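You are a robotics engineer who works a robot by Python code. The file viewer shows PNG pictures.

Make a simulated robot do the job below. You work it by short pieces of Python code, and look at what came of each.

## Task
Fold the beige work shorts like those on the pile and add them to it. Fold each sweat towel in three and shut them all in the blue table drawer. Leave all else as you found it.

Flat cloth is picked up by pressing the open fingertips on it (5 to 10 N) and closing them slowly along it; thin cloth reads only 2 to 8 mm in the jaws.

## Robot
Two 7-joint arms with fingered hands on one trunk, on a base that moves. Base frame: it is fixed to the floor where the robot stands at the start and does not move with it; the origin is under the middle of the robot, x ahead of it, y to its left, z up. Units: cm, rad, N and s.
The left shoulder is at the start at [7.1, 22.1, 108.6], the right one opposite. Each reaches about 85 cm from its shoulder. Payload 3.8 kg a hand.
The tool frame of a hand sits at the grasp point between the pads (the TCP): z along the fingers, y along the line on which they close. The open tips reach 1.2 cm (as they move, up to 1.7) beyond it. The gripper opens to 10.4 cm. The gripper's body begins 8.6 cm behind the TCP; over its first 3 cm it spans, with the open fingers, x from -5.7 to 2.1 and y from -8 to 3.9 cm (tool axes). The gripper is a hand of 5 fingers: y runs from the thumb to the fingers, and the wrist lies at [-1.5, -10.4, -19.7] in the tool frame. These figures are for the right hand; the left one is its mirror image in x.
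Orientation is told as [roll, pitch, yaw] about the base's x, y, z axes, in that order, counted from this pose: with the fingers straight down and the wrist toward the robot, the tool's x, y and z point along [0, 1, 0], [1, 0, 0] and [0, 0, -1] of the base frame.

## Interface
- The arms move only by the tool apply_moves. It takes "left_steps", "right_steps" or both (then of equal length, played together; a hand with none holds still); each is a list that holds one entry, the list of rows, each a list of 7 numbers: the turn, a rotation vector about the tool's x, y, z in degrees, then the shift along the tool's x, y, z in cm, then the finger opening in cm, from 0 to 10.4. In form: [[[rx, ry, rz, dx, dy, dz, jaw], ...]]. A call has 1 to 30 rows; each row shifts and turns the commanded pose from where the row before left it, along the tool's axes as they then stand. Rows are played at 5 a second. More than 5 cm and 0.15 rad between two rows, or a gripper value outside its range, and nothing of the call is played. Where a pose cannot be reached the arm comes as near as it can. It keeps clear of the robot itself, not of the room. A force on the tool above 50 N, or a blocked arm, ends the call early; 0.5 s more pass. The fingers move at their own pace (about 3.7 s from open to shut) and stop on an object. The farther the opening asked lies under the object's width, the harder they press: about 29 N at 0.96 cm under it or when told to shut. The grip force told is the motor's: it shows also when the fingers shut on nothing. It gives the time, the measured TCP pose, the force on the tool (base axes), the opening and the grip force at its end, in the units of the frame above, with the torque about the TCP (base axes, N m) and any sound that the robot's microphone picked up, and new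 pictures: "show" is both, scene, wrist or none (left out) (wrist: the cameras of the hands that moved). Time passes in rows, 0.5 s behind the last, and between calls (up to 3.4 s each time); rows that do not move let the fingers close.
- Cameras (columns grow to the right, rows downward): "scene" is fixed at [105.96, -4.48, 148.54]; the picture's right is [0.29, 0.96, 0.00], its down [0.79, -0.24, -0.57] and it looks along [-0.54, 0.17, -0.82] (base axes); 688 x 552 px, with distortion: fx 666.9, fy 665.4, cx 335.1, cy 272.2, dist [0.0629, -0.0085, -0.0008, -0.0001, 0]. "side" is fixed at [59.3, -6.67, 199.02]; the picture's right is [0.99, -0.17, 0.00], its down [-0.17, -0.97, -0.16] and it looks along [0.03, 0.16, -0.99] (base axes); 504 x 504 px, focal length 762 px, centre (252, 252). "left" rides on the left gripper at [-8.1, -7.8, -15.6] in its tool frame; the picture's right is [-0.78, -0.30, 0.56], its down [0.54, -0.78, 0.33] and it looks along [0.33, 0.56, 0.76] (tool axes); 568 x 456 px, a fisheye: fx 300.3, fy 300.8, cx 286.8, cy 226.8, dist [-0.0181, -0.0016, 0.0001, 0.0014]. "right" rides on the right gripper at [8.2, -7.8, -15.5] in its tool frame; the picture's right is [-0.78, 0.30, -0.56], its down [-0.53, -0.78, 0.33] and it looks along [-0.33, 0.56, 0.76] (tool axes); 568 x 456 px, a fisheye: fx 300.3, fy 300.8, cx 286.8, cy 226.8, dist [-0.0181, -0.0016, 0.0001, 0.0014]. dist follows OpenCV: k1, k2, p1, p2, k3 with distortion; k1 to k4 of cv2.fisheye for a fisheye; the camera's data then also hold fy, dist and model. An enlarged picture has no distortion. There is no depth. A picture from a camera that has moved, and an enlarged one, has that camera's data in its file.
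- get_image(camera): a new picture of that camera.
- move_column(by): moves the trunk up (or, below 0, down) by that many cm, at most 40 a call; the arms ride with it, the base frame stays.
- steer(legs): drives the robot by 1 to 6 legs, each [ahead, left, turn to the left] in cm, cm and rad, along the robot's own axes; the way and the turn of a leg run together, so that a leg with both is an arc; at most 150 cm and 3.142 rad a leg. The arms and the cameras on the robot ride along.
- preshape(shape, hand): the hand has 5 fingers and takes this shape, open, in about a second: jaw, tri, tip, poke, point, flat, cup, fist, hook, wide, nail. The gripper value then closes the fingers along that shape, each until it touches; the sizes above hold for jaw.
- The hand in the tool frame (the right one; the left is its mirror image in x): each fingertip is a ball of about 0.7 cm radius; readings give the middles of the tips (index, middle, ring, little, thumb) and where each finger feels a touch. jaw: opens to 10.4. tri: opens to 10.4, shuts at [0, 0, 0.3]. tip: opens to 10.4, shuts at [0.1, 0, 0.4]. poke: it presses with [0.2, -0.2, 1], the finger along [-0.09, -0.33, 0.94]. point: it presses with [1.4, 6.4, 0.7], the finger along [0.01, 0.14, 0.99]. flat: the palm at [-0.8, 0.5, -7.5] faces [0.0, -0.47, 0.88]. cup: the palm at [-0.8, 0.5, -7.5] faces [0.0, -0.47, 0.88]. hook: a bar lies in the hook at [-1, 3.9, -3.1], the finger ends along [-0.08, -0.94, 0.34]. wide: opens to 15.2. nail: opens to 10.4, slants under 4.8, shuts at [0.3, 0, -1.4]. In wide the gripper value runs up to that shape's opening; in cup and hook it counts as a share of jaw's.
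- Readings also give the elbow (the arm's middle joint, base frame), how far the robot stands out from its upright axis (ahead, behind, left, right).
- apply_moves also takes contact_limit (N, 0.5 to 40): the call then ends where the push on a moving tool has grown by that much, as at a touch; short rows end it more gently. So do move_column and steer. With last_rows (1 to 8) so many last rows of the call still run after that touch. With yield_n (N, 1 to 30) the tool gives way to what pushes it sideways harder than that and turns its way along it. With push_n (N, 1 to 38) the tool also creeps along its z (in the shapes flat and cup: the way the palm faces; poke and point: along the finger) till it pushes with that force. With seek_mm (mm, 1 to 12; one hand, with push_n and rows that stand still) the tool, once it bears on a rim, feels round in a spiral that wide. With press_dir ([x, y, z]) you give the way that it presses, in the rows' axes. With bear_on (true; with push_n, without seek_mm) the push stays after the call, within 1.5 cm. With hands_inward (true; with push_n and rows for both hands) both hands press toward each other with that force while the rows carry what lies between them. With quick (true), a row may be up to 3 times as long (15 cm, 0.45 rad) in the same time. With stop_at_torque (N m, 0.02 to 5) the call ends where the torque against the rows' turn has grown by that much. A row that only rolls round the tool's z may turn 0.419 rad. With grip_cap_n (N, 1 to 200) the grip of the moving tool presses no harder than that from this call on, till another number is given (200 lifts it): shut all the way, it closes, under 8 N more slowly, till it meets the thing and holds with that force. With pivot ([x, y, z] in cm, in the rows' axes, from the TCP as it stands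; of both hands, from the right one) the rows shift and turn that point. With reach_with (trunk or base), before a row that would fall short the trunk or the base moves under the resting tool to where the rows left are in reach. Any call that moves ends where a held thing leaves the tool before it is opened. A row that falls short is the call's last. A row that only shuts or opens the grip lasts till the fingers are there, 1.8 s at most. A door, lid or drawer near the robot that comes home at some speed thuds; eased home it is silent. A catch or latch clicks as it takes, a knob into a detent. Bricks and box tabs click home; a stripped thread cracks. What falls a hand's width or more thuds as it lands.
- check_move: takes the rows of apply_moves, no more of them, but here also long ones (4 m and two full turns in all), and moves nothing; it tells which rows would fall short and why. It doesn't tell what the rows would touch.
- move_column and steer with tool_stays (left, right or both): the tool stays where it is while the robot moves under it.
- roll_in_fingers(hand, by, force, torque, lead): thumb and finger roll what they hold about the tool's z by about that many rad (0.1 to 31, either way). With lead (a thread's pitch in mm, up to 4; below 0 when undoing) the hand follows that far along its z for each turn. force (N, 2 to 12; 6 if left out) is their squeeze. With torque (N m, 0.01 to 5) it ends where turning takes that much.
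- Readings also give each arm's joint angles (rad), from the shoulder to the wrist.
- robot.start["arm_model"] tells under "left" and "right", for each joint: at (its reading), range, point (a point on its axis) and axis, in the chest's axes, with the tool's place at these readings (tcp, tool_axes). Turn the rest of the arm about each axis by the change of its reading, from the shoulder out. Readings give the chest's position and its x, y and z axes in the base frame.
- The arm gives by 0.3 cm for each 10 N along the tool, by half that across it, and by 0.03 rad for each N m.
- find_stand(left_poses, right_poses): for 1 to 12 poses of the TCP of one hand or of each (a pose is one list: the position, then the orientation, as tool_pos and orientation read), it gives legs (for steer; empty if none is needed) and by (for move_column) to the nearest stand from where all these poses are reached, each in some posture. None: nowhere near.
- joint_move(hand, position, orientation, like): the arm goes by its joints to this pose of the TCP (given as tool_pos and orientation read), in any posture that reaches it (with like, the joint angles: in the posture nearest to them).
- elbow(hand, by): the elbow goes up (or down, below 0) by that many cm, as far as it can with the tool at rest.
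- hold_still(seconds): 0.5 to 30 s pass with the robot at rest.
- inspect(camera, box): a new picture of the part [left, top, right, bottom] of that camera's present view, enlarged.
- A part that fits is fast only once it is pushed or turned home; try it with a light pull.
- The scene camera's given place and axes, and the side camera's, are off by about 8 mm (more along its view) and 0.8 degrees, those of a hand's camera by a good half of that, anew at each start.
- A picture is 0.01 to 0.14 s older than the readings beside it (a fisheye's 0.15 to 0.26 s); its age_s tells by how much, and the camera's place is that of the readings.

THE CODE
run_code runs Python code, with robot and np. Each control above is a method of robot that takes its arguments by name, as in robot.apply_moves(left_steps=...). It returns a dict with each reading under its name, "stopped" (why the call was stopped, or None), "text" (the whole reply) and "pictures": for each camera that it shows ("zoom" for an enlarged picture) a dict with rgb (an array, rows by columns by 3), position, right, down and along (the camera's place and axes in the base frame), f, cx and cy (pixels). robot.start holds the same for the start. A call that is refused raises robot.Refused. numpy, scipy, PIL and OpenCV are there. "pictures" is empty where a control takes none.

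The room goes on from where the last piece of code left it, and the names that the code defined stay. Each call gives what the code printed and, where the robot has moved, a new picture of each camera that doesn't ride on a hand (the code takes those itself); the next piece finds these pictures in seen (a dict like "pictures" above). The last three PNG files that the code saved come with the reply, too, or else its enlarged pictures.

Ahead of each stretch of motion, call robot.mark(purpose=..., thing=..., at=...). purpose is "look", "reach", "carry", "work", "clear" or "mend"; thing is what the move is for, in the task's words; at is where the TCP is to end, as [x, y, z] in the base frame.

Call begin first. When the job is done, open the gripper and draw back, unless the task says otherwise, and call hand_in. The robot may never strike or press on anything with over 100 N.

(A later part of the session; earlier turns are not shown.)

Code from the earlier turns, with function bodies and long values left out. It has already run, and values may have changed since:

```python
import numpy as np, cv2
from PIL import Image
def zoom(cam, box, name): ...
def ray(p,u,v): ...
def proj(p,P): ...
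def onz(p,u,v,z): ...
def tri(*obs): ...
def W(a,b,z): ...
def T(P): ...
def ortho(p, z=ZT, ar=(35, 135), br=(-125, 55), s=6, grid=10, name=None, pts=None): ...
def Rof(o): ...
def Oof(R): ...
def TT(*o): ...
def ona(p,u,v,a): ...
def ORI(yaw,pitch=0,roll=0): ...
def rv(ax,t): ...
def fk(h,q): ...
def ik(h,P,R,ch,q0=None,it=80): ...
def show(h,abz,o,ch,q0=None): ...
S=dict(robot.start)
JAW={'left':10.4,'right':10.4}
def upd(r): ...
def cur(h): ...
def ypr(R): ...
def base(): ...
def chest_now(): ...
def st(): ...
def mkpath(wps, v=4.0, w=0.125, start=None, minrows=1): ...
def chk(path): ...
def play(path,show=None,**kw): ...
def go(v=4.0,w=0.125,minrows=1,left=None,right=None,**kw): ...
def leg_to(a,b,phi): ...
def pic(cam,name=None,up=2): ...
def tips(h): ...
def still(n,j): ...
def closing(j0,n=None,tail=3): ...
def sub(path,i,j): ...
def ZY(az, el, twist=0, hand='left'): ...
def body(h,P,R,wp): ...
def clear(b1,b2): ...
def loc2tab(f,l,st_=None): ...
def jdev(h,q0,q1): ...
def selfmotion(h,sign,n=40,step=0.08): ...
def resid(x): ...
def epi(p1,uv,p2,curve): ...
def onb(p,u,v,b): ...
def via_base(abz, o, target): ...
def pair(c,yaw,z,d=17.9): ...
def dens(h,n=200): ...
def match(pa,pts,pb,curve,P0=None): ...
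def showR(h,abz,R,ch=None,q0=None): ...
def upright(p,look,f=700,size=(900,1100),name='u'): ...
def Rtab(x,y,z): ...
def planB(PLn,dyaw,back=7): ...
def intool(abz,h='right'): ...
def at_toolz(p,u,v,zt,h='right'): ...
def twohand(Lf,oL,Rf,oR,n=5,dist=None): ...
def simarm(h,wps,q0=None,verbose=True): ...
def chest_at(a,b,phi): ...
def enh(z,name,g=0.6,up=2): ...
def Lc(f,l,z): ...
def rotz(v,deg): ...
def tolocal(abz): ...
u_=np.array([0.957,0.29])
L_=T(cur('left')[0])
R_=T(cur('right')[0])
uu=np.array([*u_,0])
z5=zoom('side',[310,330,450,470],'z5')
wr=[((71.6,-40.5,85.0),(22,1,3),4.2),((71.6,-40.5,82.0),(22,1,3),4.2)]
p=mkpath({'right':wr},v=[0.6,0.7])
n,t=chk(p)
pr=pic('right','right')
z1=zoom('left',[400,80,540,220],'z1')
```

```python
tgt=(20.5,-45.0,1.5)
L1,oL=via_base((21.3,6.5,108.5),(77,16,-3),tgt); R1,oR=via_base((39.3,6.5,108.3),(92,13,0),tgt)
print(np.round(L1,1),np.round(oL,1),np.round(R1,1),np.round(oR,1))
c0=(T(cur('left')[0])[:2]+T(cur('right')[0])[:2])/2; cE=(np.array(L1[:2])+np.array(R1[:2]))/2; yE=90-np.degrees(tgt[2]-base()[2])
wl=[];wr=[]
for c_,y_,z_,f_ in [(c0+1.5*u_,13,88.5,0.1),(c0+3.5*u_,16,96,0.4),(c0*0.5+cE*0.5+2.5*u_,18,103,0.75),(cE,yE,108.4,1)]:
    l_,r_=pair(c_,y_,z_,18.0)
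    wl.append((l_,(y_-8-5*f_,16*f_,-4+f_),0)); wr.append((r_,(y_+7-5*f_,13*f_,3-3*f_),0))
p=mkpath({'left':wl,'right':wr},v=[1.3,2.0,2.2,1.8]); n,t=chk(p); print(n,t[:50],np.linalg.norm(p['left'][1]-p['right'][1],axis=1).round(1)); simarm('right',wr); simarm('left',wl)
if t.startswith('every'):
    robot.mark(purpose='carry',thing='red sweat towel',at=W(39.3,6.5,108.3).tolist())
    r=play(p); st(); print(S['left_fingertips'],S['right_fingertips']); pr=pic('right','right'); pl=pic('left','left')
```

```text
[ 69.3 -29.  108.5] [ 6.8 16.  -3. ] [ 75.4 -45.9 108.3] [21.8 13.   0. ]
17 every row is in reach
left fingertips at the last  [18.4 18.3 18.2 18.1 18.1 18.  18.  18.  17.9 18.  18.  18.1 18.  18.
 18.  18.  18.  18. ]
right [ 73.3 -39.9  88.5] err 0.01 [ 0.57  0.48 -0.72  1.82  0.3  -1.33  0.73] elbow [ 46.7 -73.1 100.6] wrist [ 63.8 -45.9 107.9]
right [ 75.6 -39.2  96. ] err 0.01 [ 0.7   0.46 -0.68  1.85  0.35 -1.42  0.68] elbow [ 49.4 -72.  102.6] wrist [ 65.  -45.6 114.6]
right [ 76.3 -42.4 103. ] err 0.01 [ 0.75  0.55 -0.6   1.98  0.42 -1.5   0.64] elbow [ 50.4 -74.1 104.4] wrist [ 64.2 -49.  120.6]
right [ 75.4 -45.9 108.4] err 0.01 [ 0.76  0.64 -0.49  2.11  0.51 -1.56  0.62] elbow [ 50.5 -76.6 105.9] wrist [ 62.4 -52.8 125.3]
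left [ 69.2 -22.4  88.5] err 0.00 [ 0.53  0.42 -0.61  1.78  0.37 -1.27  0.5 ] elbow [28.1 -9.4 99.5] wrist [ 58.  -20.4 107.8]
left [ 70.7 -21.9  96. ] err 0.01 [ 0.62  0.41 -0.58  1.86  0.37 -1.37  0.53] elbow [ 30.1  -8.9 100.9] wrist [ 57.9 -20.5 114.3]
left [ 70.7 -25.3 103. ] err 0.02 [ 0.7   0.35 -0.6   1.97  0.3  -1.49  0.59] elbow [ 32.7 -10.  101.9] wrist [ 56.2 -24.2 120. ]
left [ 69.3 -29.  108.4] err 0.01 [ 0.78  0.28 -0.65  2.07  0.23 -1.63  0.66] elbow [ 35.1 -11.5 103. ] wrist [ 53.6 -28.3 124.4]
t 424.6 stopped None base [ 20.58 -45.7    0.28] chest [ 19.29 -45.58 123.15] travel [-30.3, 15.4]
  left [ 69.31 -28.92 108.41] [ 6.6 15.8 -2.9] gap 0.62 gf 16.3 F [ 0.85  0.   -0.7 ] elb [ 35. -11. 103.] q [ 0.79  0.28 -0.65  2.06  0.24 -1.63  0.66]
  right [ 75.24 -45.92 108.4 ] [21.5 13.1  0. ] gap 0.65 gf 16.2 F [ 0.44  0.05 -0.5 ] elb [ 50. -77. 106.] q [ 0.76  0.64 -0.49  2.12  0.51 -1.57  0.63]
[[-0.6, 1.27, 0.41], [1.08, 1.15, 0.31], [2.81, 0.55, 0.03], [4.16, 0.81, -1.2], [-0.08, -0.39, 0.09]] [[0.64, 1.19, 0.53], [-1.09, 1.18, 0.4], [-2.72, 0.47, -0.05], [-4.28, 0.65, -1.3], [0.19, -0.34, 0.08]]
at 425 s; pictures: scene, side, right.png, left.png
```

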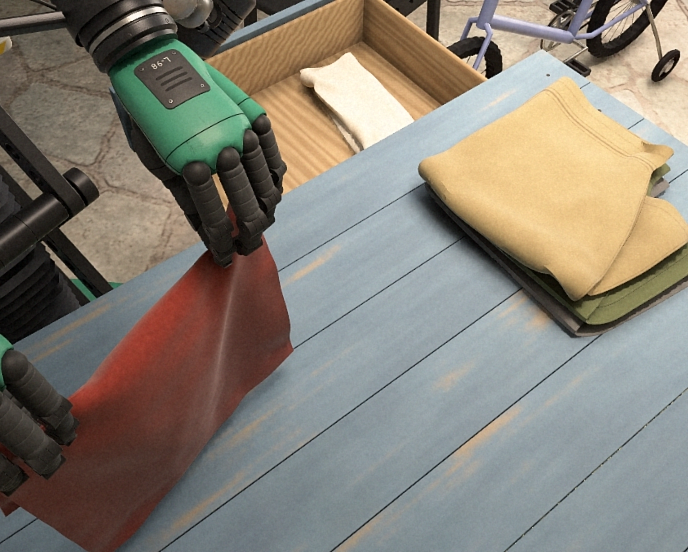

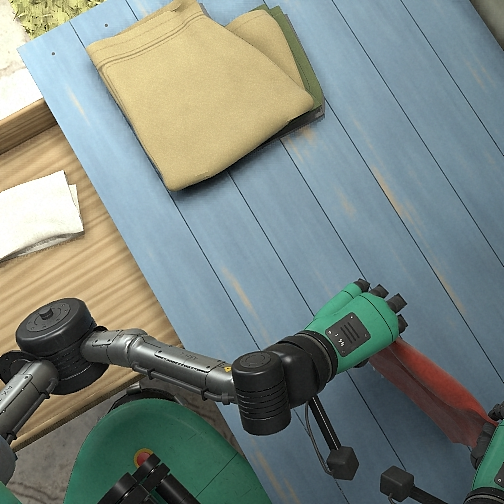

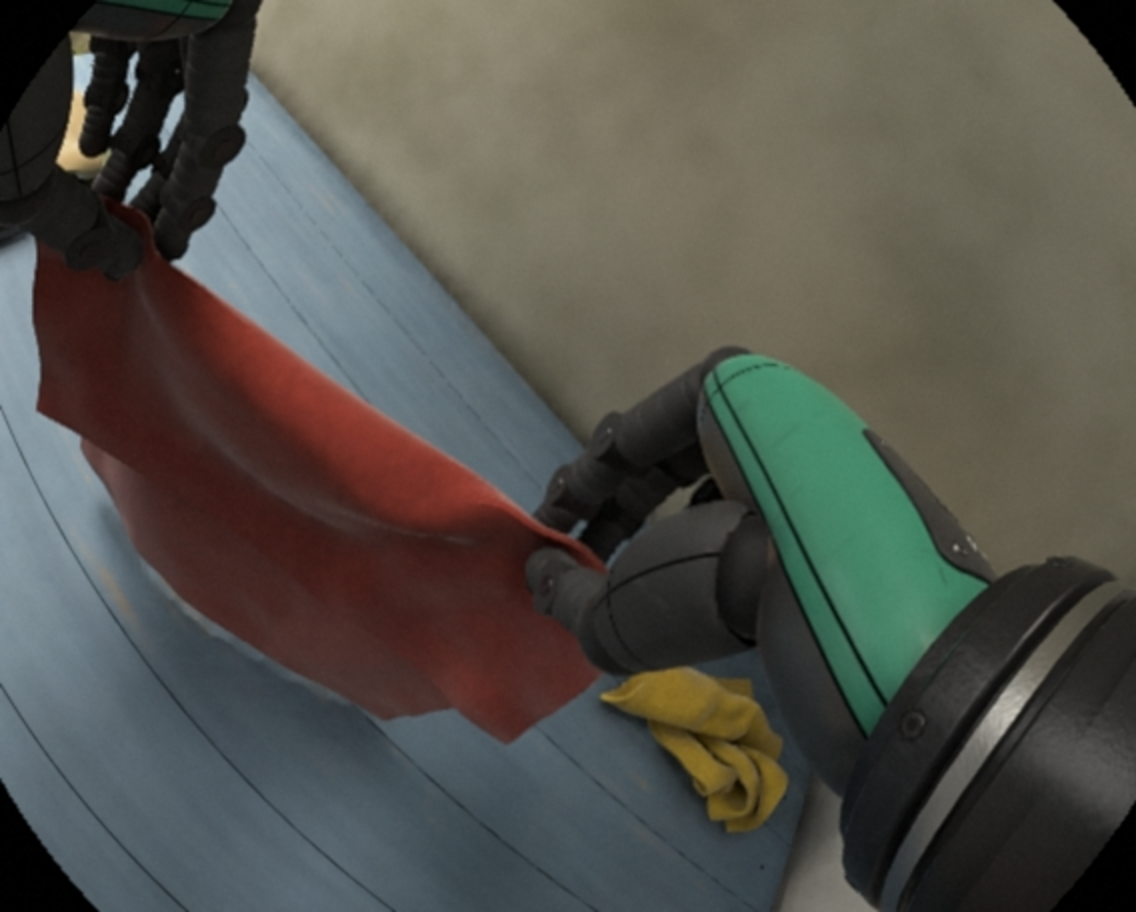

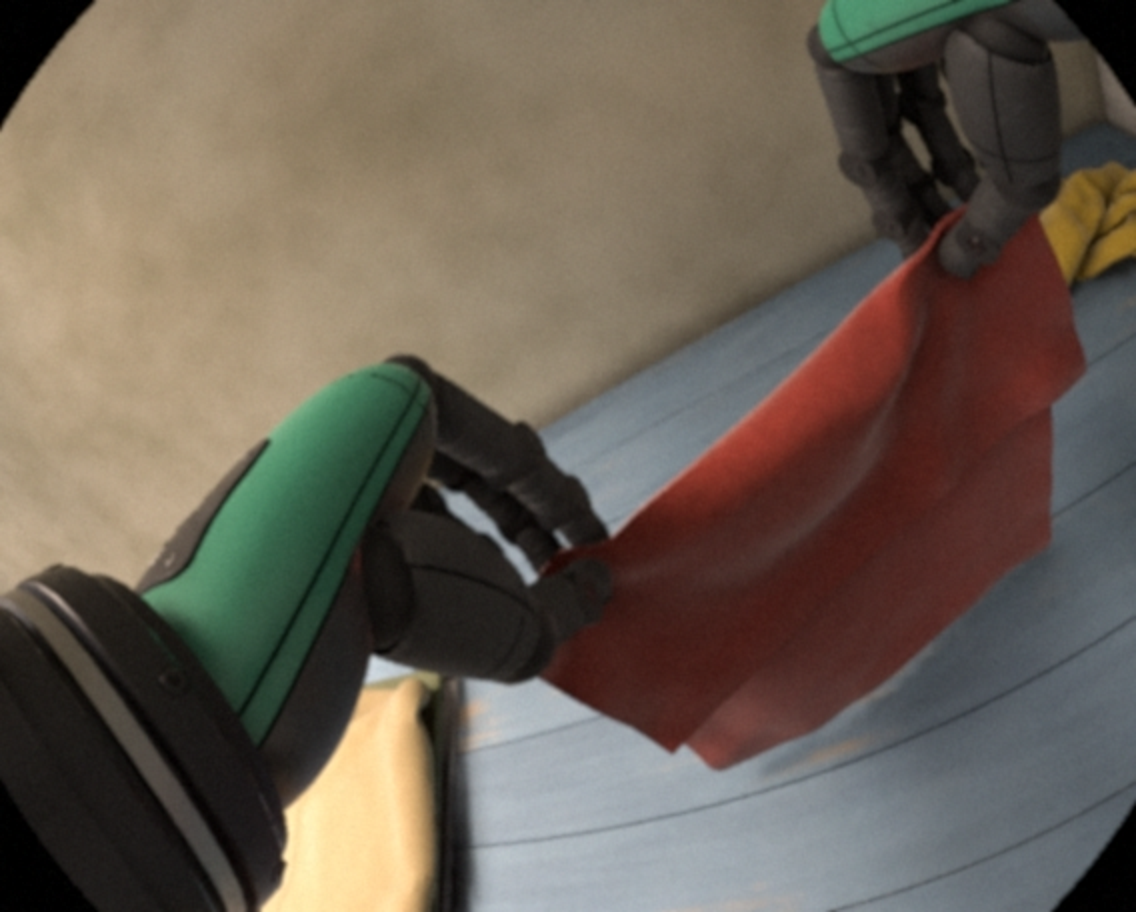

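```python
sc=seen['scene']
print('short L',TT((pr,37/2,408/2),(pl,675/2,752/2)),'short R',TT((pr,508/2,744/2),(pl,1085/2,370/2)))
print('long L',TT((sc,293,349),(pl,718/2,770/2)),TT((pr,81/2,447/2),(pl,718/2,770/2)),'long R',TT((pr,455/2,709/2),(pl,1050/2,545/2)),TT((sc,100,556),(pl,1050/2,545/2)))
r=upd(robot.steer(legs=[leg_to(*tgt)])); st(); print(S['left_fingertips'],S['right_fingertips']); pr=pic('right','right'); pl=pic('left','left')
```

```text
short L (array([ 67.17, -24.67,  94.29]), [0.39, 0.39]) short R (array([ 75.2 , -51.92,  96.58]), [0.03, 0.03])
long L (array([ 67.83, -23.46,  84.02]), [0.34, 0.34]) (array([ 68.57, -24.37,  87.82]), [1.66, 1.66]) long R (array([ 56.02, -37.44, 130.88]), [2.62, 2.62]) (array([ 73.82, -49.5 ,  82.16]), [0.27, 0.27])
t 431.7 stopped None base [ 20.02 -44.43   1.49] chest [ 20.19 -45.73 123.15] travel [-30.3, 15.4]
  left [ 22.19   6.91 108.4 ] [75.9 15.8 -3. ] gap 0.62 gf 16.1 F [ 0.62  0.52 -0.5 ] elb [ -6. -19. 103.] q [ 0.78  0.28 -0.65  2.06  0.24 -1.63  0.66]
  right [ 40.19   6.49 108.39] [90.8 13.1  0. ] gap 0.57 gf 15.8 F [ 0.17  0.47 -0.5 ] elb [ 60. -28. 106.] q [ 0.76  0.64 -0.49  2.12  0.51 -1.57  0.63]
[[-0.64, 1.04, 0.46], [1.07, 1.25, 0.44], [2.81, 0.55, 0.03], [4.16, 0.81, -1.2], [0.09, -0.41, 0.14]] [[0.6, 1.09, 0.5], [-1.17, 1.03, 0.36], [-2.72, 0.4, 0.06], [-4.32, 0.62, -1.2], [0.33, -0.42, 0.12]]
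at 432 s; pictures: scene, side, right.png, left.png
```

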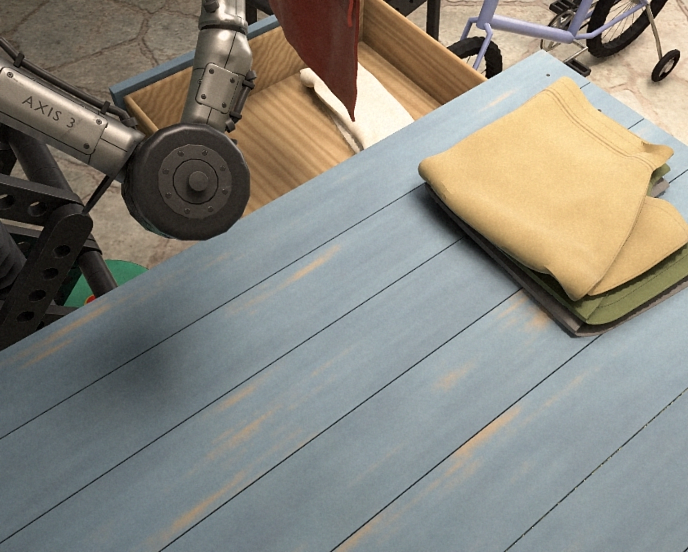

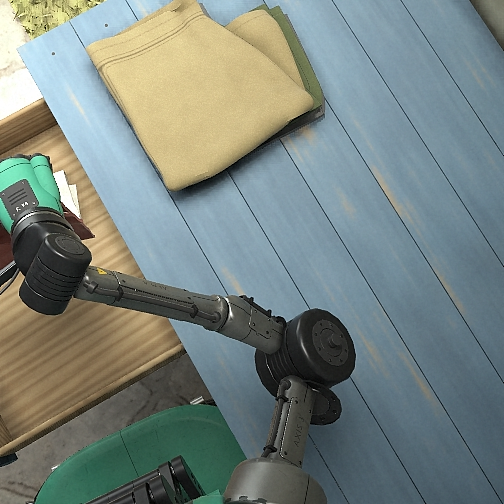

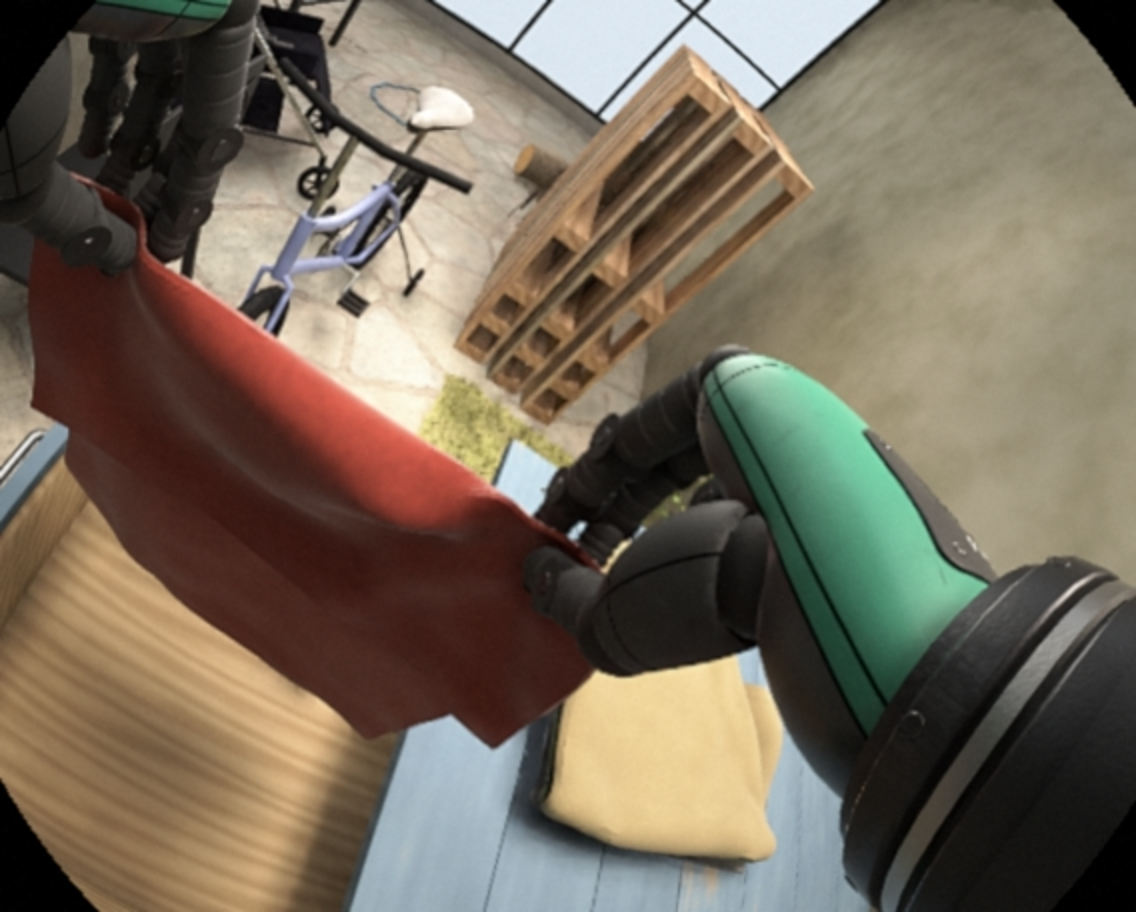

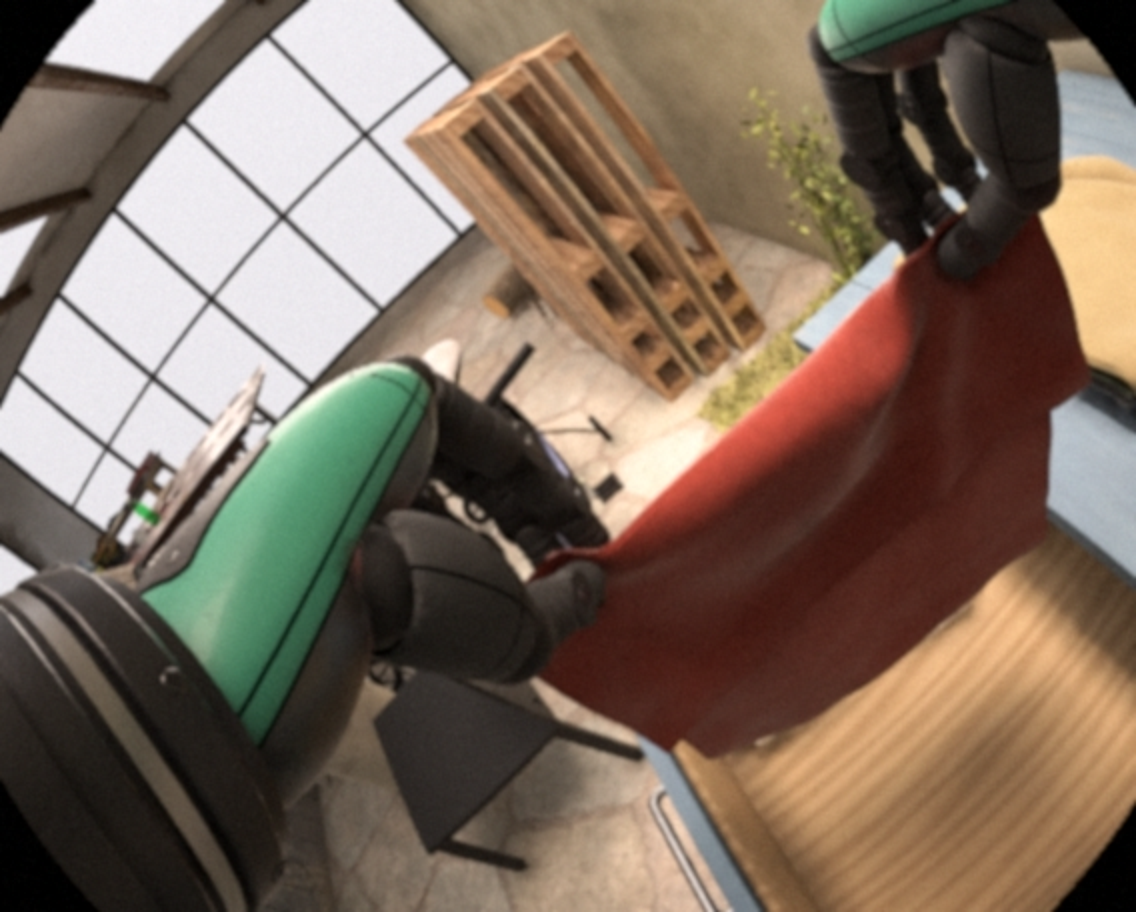

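```python
x0=-1.5
prof=[(2,101),(x0-0.7,93.5),(x0-0.2,90.5),(x0+2.8,88.2),(x0+7.8,83.2),(x0+12.6,78.5)]
wl=[((21.2,x,z),(77,13-0.8*i,-4),0) for i,(x,z) in enumerate(prof)]
wr=[((39.2,x,z+0.2),(92,10-0.6*i,0),0) for i,(x,z) in enumerate(prof)]
p=mkpath({'left':wl,'right':wr},v=[1.8,1.5,1.0,1.2,1.3,1.2]); n,t=chk(p); print(n,t[:40]); simarm('right',wr); simarm('left',wl)
if t.startswith('every'):
    robot.mark(purpose='work',thing='red sweat towel',at=W(39.2,x0-0.5,68.4).tolist())
    r=play(p); st()
pr=pic('right','right'); pl=pic('left','left'); ps=pic('side')
Image.fromarray(np.hstack([ortho(x,65.1,(8,50),(-10,28),s=11,grid=5) for x in (pr,pl,ps)])).save('o.png')
```

```text
28 every row is in reach
left fingertips at
right [ 39.2   2.  101.2] err 0.00 [ 0.54  0.72 -0.51  2.25  0.44 -1.49  0.69] elbow [ 61.6 -32.5 103.6] wrist [ 41.2 -11.6 118.8]
right [39.2 -2.2 93.7] err 0.00 [ 0.27  0.81 -0.54  2.32  0.29 -1.31  0.78] elbow [ 63.2 -38.5 102.7] wrist [ 41.2 -15.7 111.4]
right [39.2 -1.7 90.7] err 0.00 [ 0.25  0.8  -0.57  2.26  0.24 -1.24  0.78] elbow [ 62.7 -39.  102.1] wrist [ 41.2 -15.  108.6]
right [39.2  1.3 88.4] err 0.00 [ 0.31  0.73 -0.61  2.11  0.24 -1.19  0.74] elbow [ 61.3 -37.3 101.2] wrist [ 41.2 -11.8 106.4]
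right [39.2  6.3 83.4] err 0.01 [ 0.4   0.61 -0.67  1.82  0.22 -1.05  0.68] elbow [ 58.5 -34.5 100. ] wrist [ 41.2  -6.6 101.6]
right [39.2 11.1 78.7] err 0.02 [ 0.51  0.48 -0.72  1.5   0.22 -0.89  0.62] elbow [ 55.4 -31.2  99.6] wrist [41.1 -1.6 97. ]
left [ 21.2   2.  101. ] err 0.00 [ 0.56  0.38 -0.71  2.21  0.15 -1.57  0.75] elbow [ -9.3 -24.   99.5] wrist [ 15.1 -11.6 117.7]
left [21.2 -2.2 93.5] err 0.00 [ 0.36  0.47 -0.8   2.26 -0.01 -1.43  0.84] elbow [-11.9 -29.2  97.7] wrist [ 15.2 -15.5 110.4]
left [21.2 -1.7 90.5] err 0.00 [ 0.33  0.48 -0.82  2.19 -0.03 -1.35  0.85] elbow [-12.2 -29.9  97.5] wrist [ 15.2 -14.8 107.6]
left [21.2  1.3 88.2] err 0.00 [ 0.37  0.46 -0.81  2.05  0.01 -1.26  0.83] elbow [-11.5 -29.   97.6] wrist [ 15.3 -11.6 105.5]
left [21.2  6.3 83.2] err 0.01 [ 0.43  0.4  -0.81  1.78  0.04 -1.08  0.8 ] elbow [ -9.9 -27.3  97.8] wrist [ 15.3  -6.3 100.7]
left [21.2 11.1 78.5] err 0.02 [ 0.52  0.32 -0.82  1.48  0.08 -0.9   0.76] elbow [ -7.3 -25.1  98.3] wrist [15.4 -1.3 96.2]
t 438.8 stopped None base [ 20.02 -44.42   1.48] chest [ 20.19 -45.71 123.14] travel [-30.3, 15.4]
  left [21.19 11.16 78.48] [76.7  8.9 -3.8] gap 0.62 gf 16.2 F [ 1.07  0.88 -0.3 ] elb [ -7. -25.  98.] q [ 0.52  0.31 -0.81  1.48  0.08 -0.9   0.74]
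  right [39.26 11.04 78.7 ] [91.9  7.   0. ] gap 0.57 gf 15.7 F [ 0.48  0.14 -0.1 ] elb [ 55. -31. 100.] q [ 0.5   0.48 -0.72  1.51  0.22 -0.9   0.61]
at 440 s; pictures: scene, side, right.png, left.png, o.png
```

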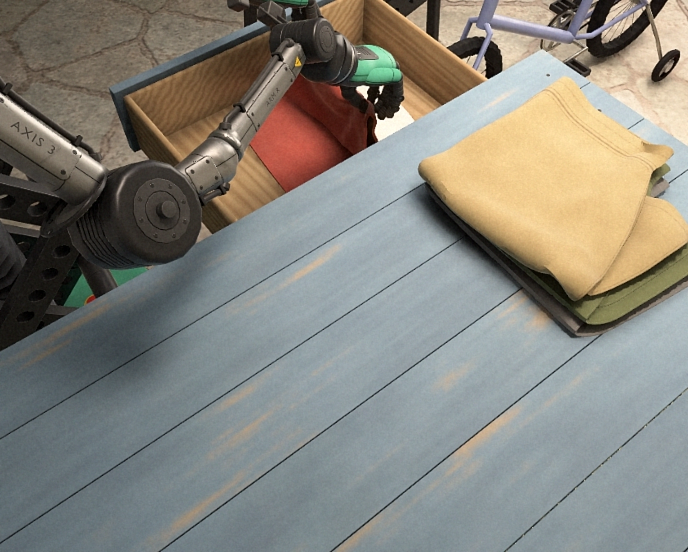

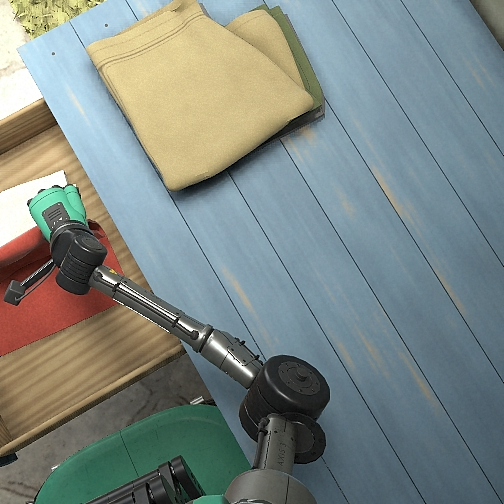

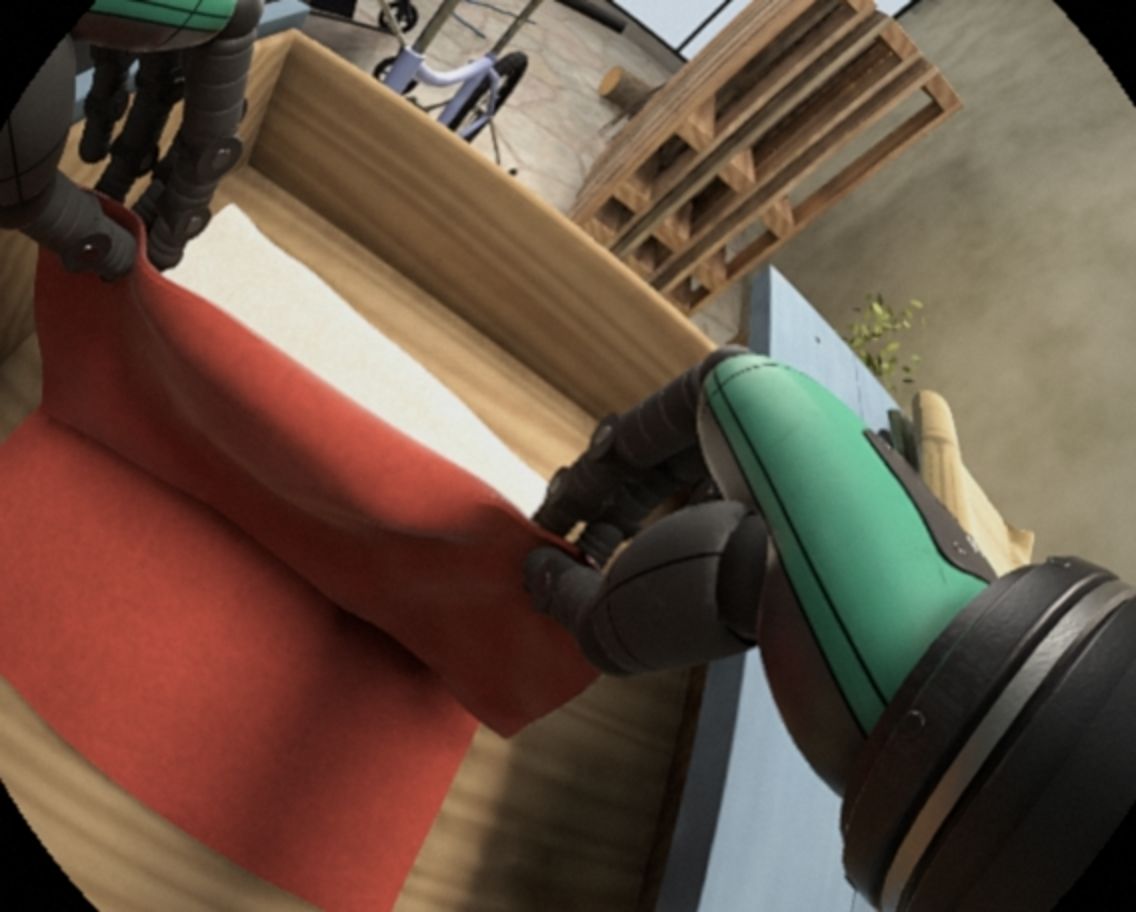

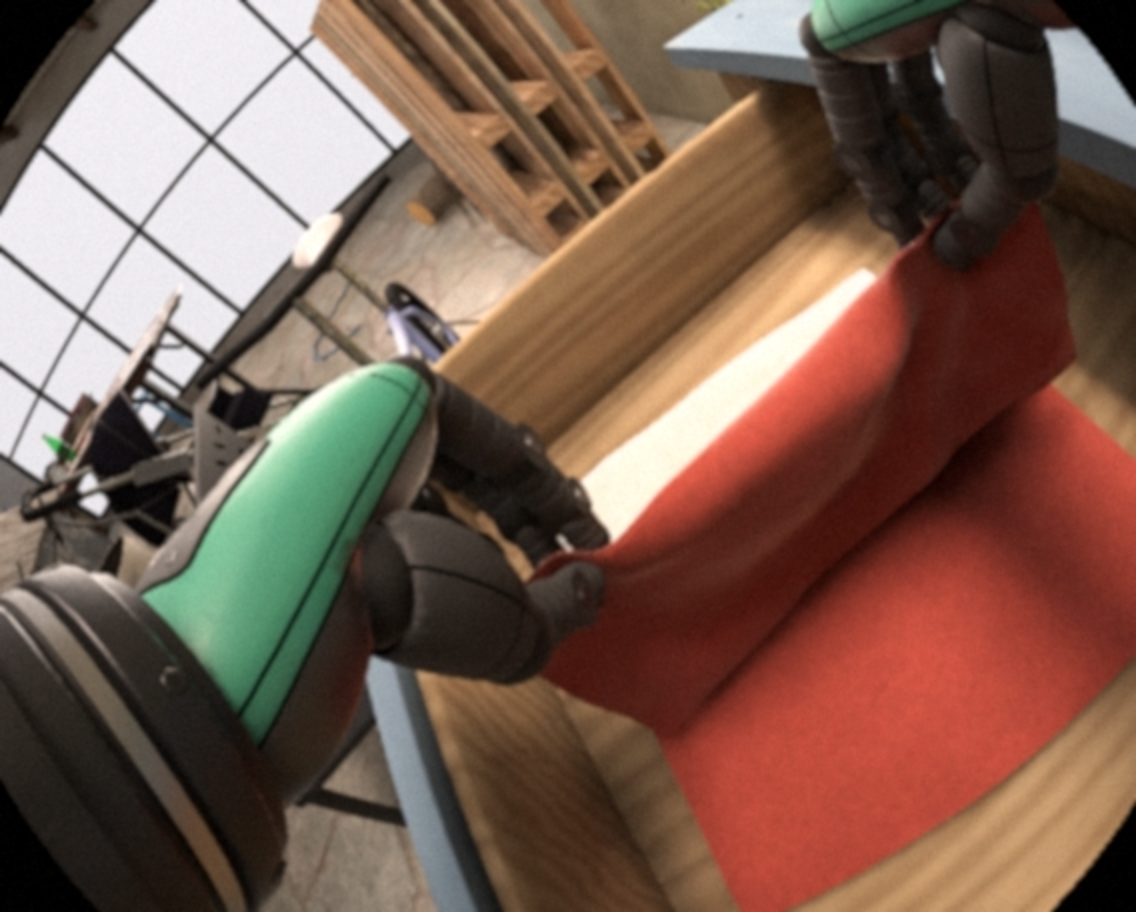

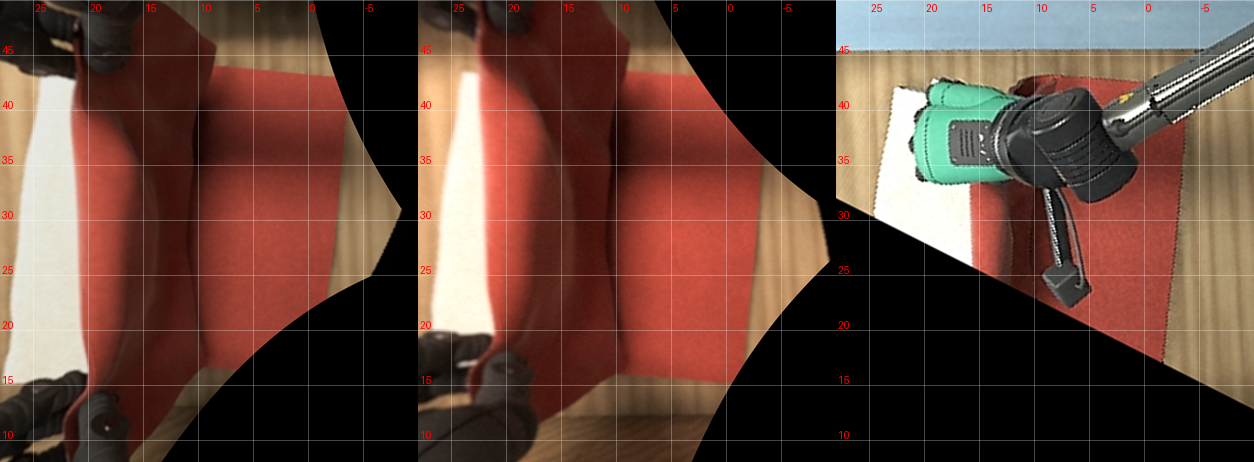

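```python
prof=[(10.6,77.0,0),(7.6,75.4,0.15),(3.8,72.9,0.5),(0.8,70.5,0.8),(-1.6,68.7,1)]
wl=[((21.2-0.7*e,x,z),(77-1.5*e,9+3*e,-4),0) for x,z,e in prof]
wr=[((39.2-0.8*e,x-1.4*e,z-0.3+0.4*e),(92-2*e,7+3*e,0),0) for x,z,e in prof]
p=mkpath({'left':wl,'right':wr},v=0.9); n,t=chk(p); print(n,t[:40]); simarm('right',wr[-1:]); simarm('left',wl[-1:])
if t.startswith('every'):
    r=play(p,contact_limit=6); st()
pr=pic('right','right'); pl=pic('left','left'); ps=pic('side')
Image.fromarray(np.hstack([ortho(x,66.2,(8,50),(-10,28),s=11,grid=5) for x in (pr,pl,ps)])).save('o.png')
```

```text
20 every row is in reach
left fingertips at
right [38.4 -3.  68.8] err 0.00 [ 0.03  0.54 -0.68  1.7  -0.26 -0.71  0.96] elbow [ 56.2 -43.4  96.9] wrist [ 39.9 -16.7  86.4]
left [20.5 -1.6 68.7] err 0.00 [ 0.13  0.37 -0.84  1.6  -0.36 -0.71  1.02] elbow [ -9.7 -35.4  95.1] wrist [ 14.1 -14.7  85.7]
t 447.7 stopped None base [ 20.02 -44.43   1.48] chest [ 20.18 -45.75 123.12] travel [-30.3, 15.4]
  left [20.63 -1.65 68.72] [75.7 11.9 -4. ] gap 0.62 gf 15.7 F [ 0.08  0.5  -0.5 ] elb [-10. -35.  95.] q [ 0.13  0.37 -0.85  1.6  -0.37 -0.72  1.02]
  right [38.41 -3.01 68.81] [90.2 10.   0.1] gap 0.57 gf 16.3 F [0.37 0.72 0.2 ] elb [ 56. -44.  97.] q [ 0.02  0.53 -0.66  1.7  -0.25 -0.71  0.93]
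at 448 s; pictures: scene, side, right.png, left.png, o.png
```

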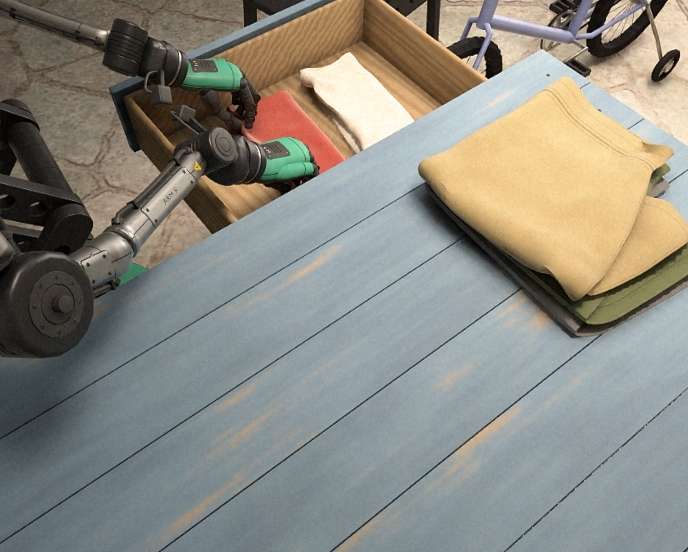

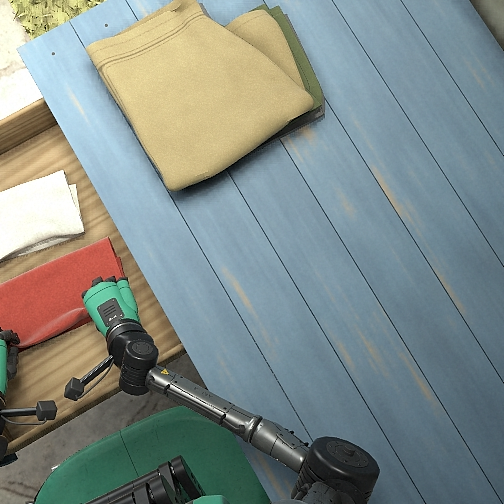

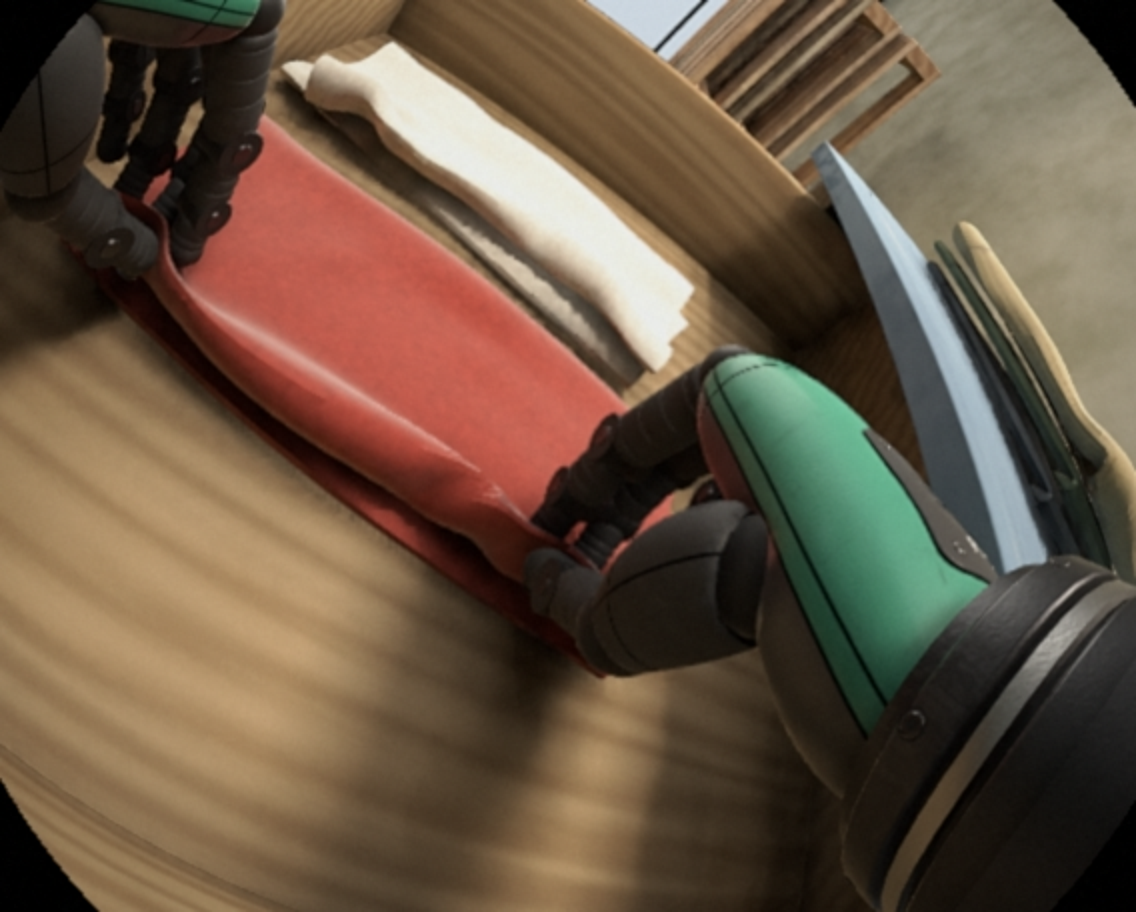

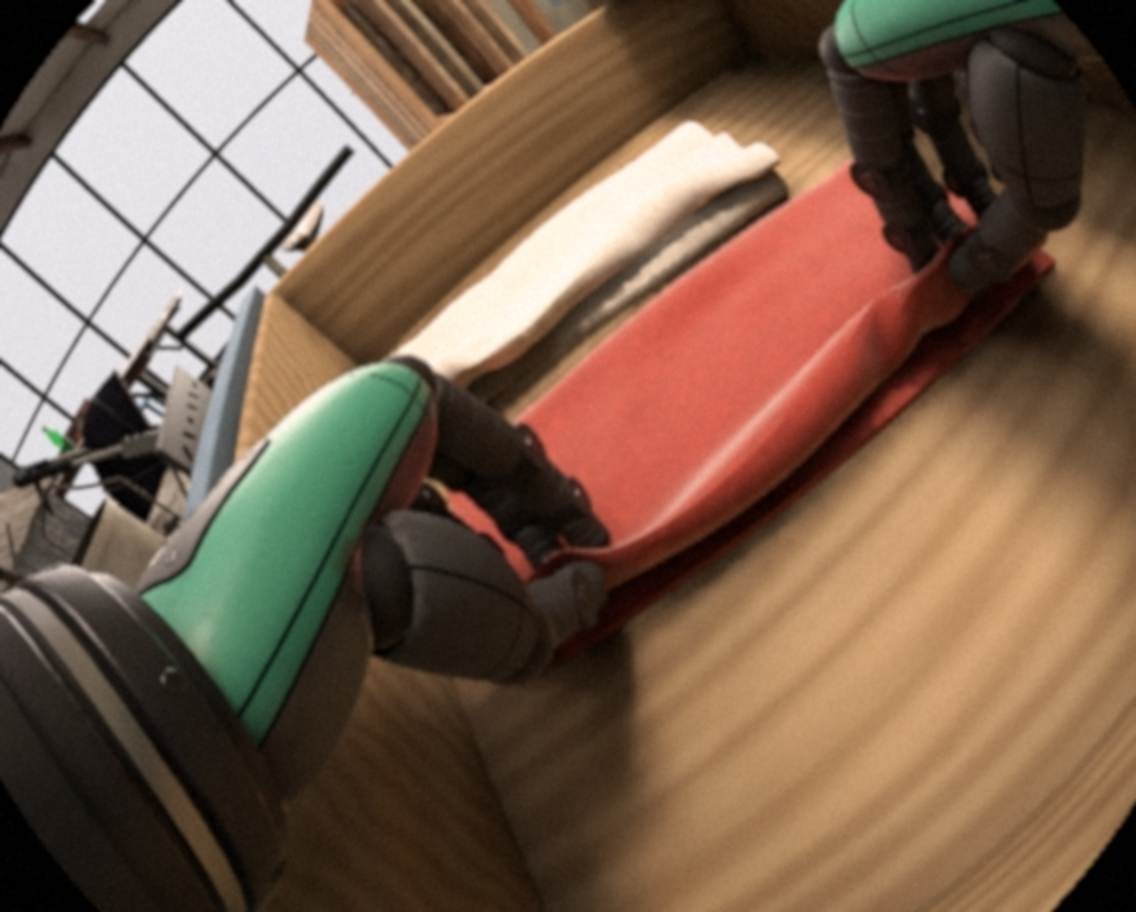

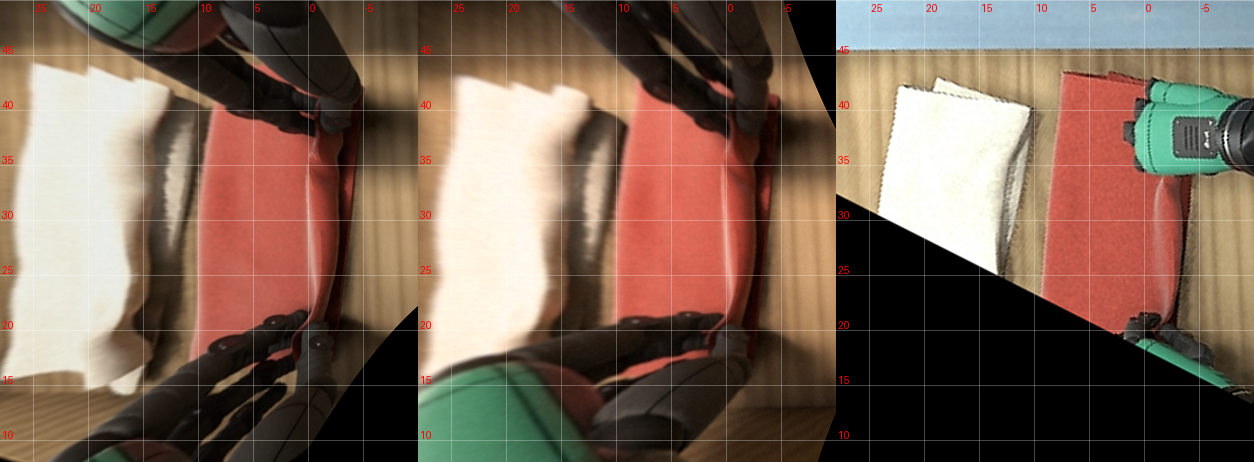

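```python
z5=zoom('side',[60,225,160,325],'z5'); enh(z5,'z5',0.8,2); z1=zoom('left',[440,70,560,190],'z1'); enh(z1,'z1',0.8,1); z2=zoom('right',[240,220,380,360],'z2'); enh(z2,'z2',0.8,1)
```

```text
at 448 s; pictures: z5.png, z1.png, z2.png
```

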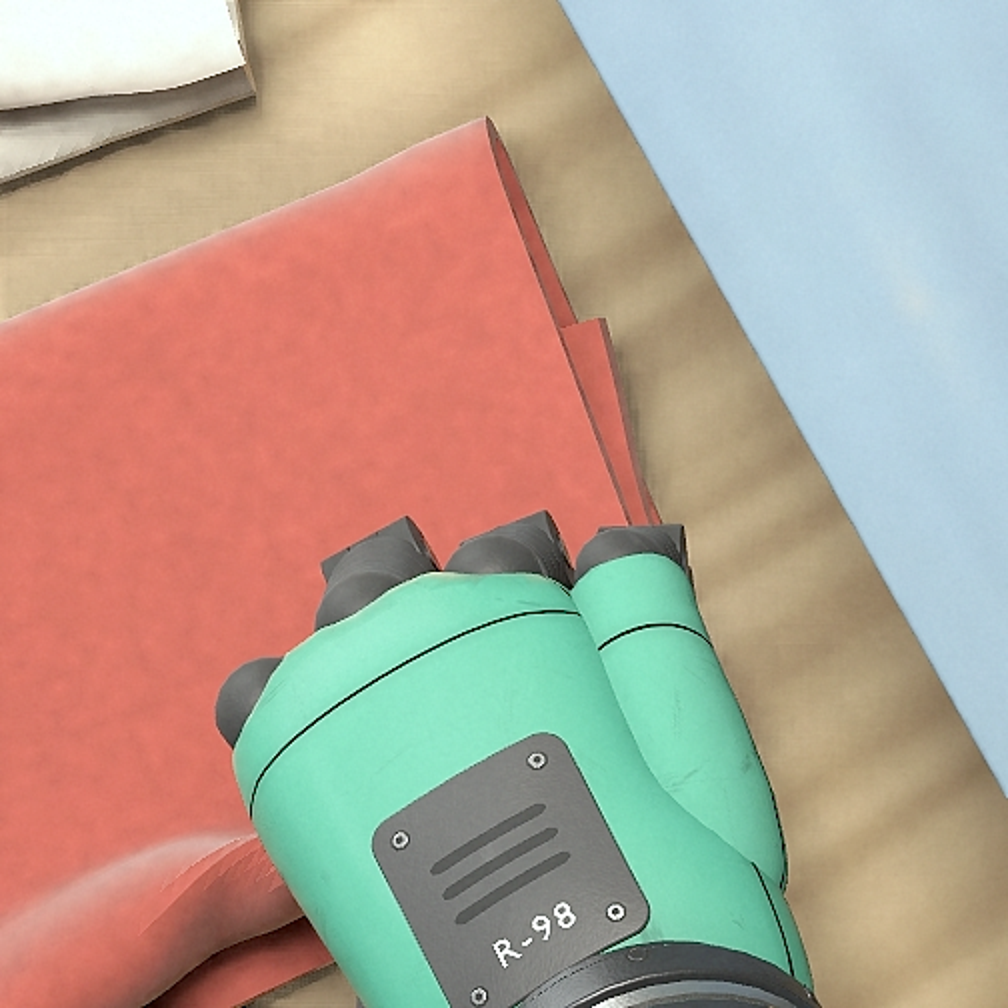

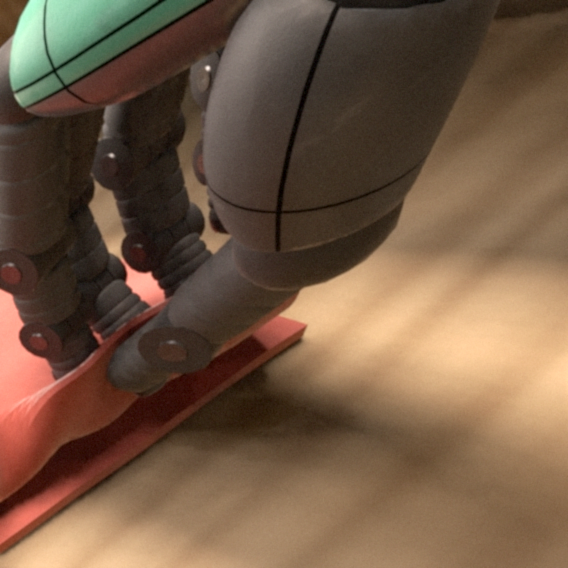

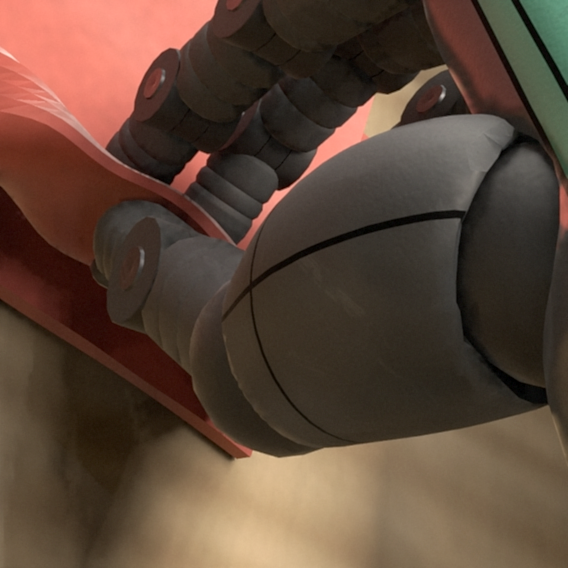

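```python
robot.mark(purpose='clear',thing='red sweat towel',at=W(39,6,97).tolist())
wl=[((20.6,-2.3,69.2),None,3.2),((20.6,-3.0,72.5),None,4.0),((20.6,-1,82),(77,13,-3),4.2),((19.5,7,98),(76,18,-3),4.2)]
wr=[((38.4,-3.7,69.3),None,3.2),((38.4,-4.4,72.5),None,4.0),((38.6,-1.5,82),(90,10,0),4.2),((39,7,98),(88,10,0),4.2)]
p=mkpath({'left':wl,'right':wr},v=[0.15,1.0,2.4,3.0]); n,t=chk(p); print(n,t[:30])
k=int(n*0.72)
r=play(sub(p,0,k)); pr=pic('right'); pl=pic('left'); z1=zoom('left',[330,130,568,370],'z1'); enh(z1,'z1',0.85,2)
r=play(sub(p,k,n)); st(); ps=pic('side')
Image.fromarray(np.hstack([ortho(x,66.5,(8,50),(-10,28),s=11,grid=5) for x in (pr,pl,ps)])).save('o.png')
```

```text
20 every row is in reach
left fin
t 452.7 stopped None base [ 20.02 -44.41   1.48] chest [ 20.18 -45.71 123.12] travel [-30.3, 15.4]
  left [19.35  6.94 98.01] [75.9 18.1 -3.2] gap 4.19 gf 0.1 F [ 0.66  0.93 -0.1 ] elb [-11. -26.  99.] q [ 0.49  0.43 -0.65  2.09  0.12 -1.31  0.68]
  right [38.92  7.01 97.99] [87.9  9.7  0.1] gap 4.05 gf 0.1 F [0.07 0.19 0.  ] elb [ 57. -31. 101.] q [ 0.55  0.54 -0.53  2.03  0.29 -1.44  0.63]
at 453 s; pictures: scene, side, z1.png, o.png
```

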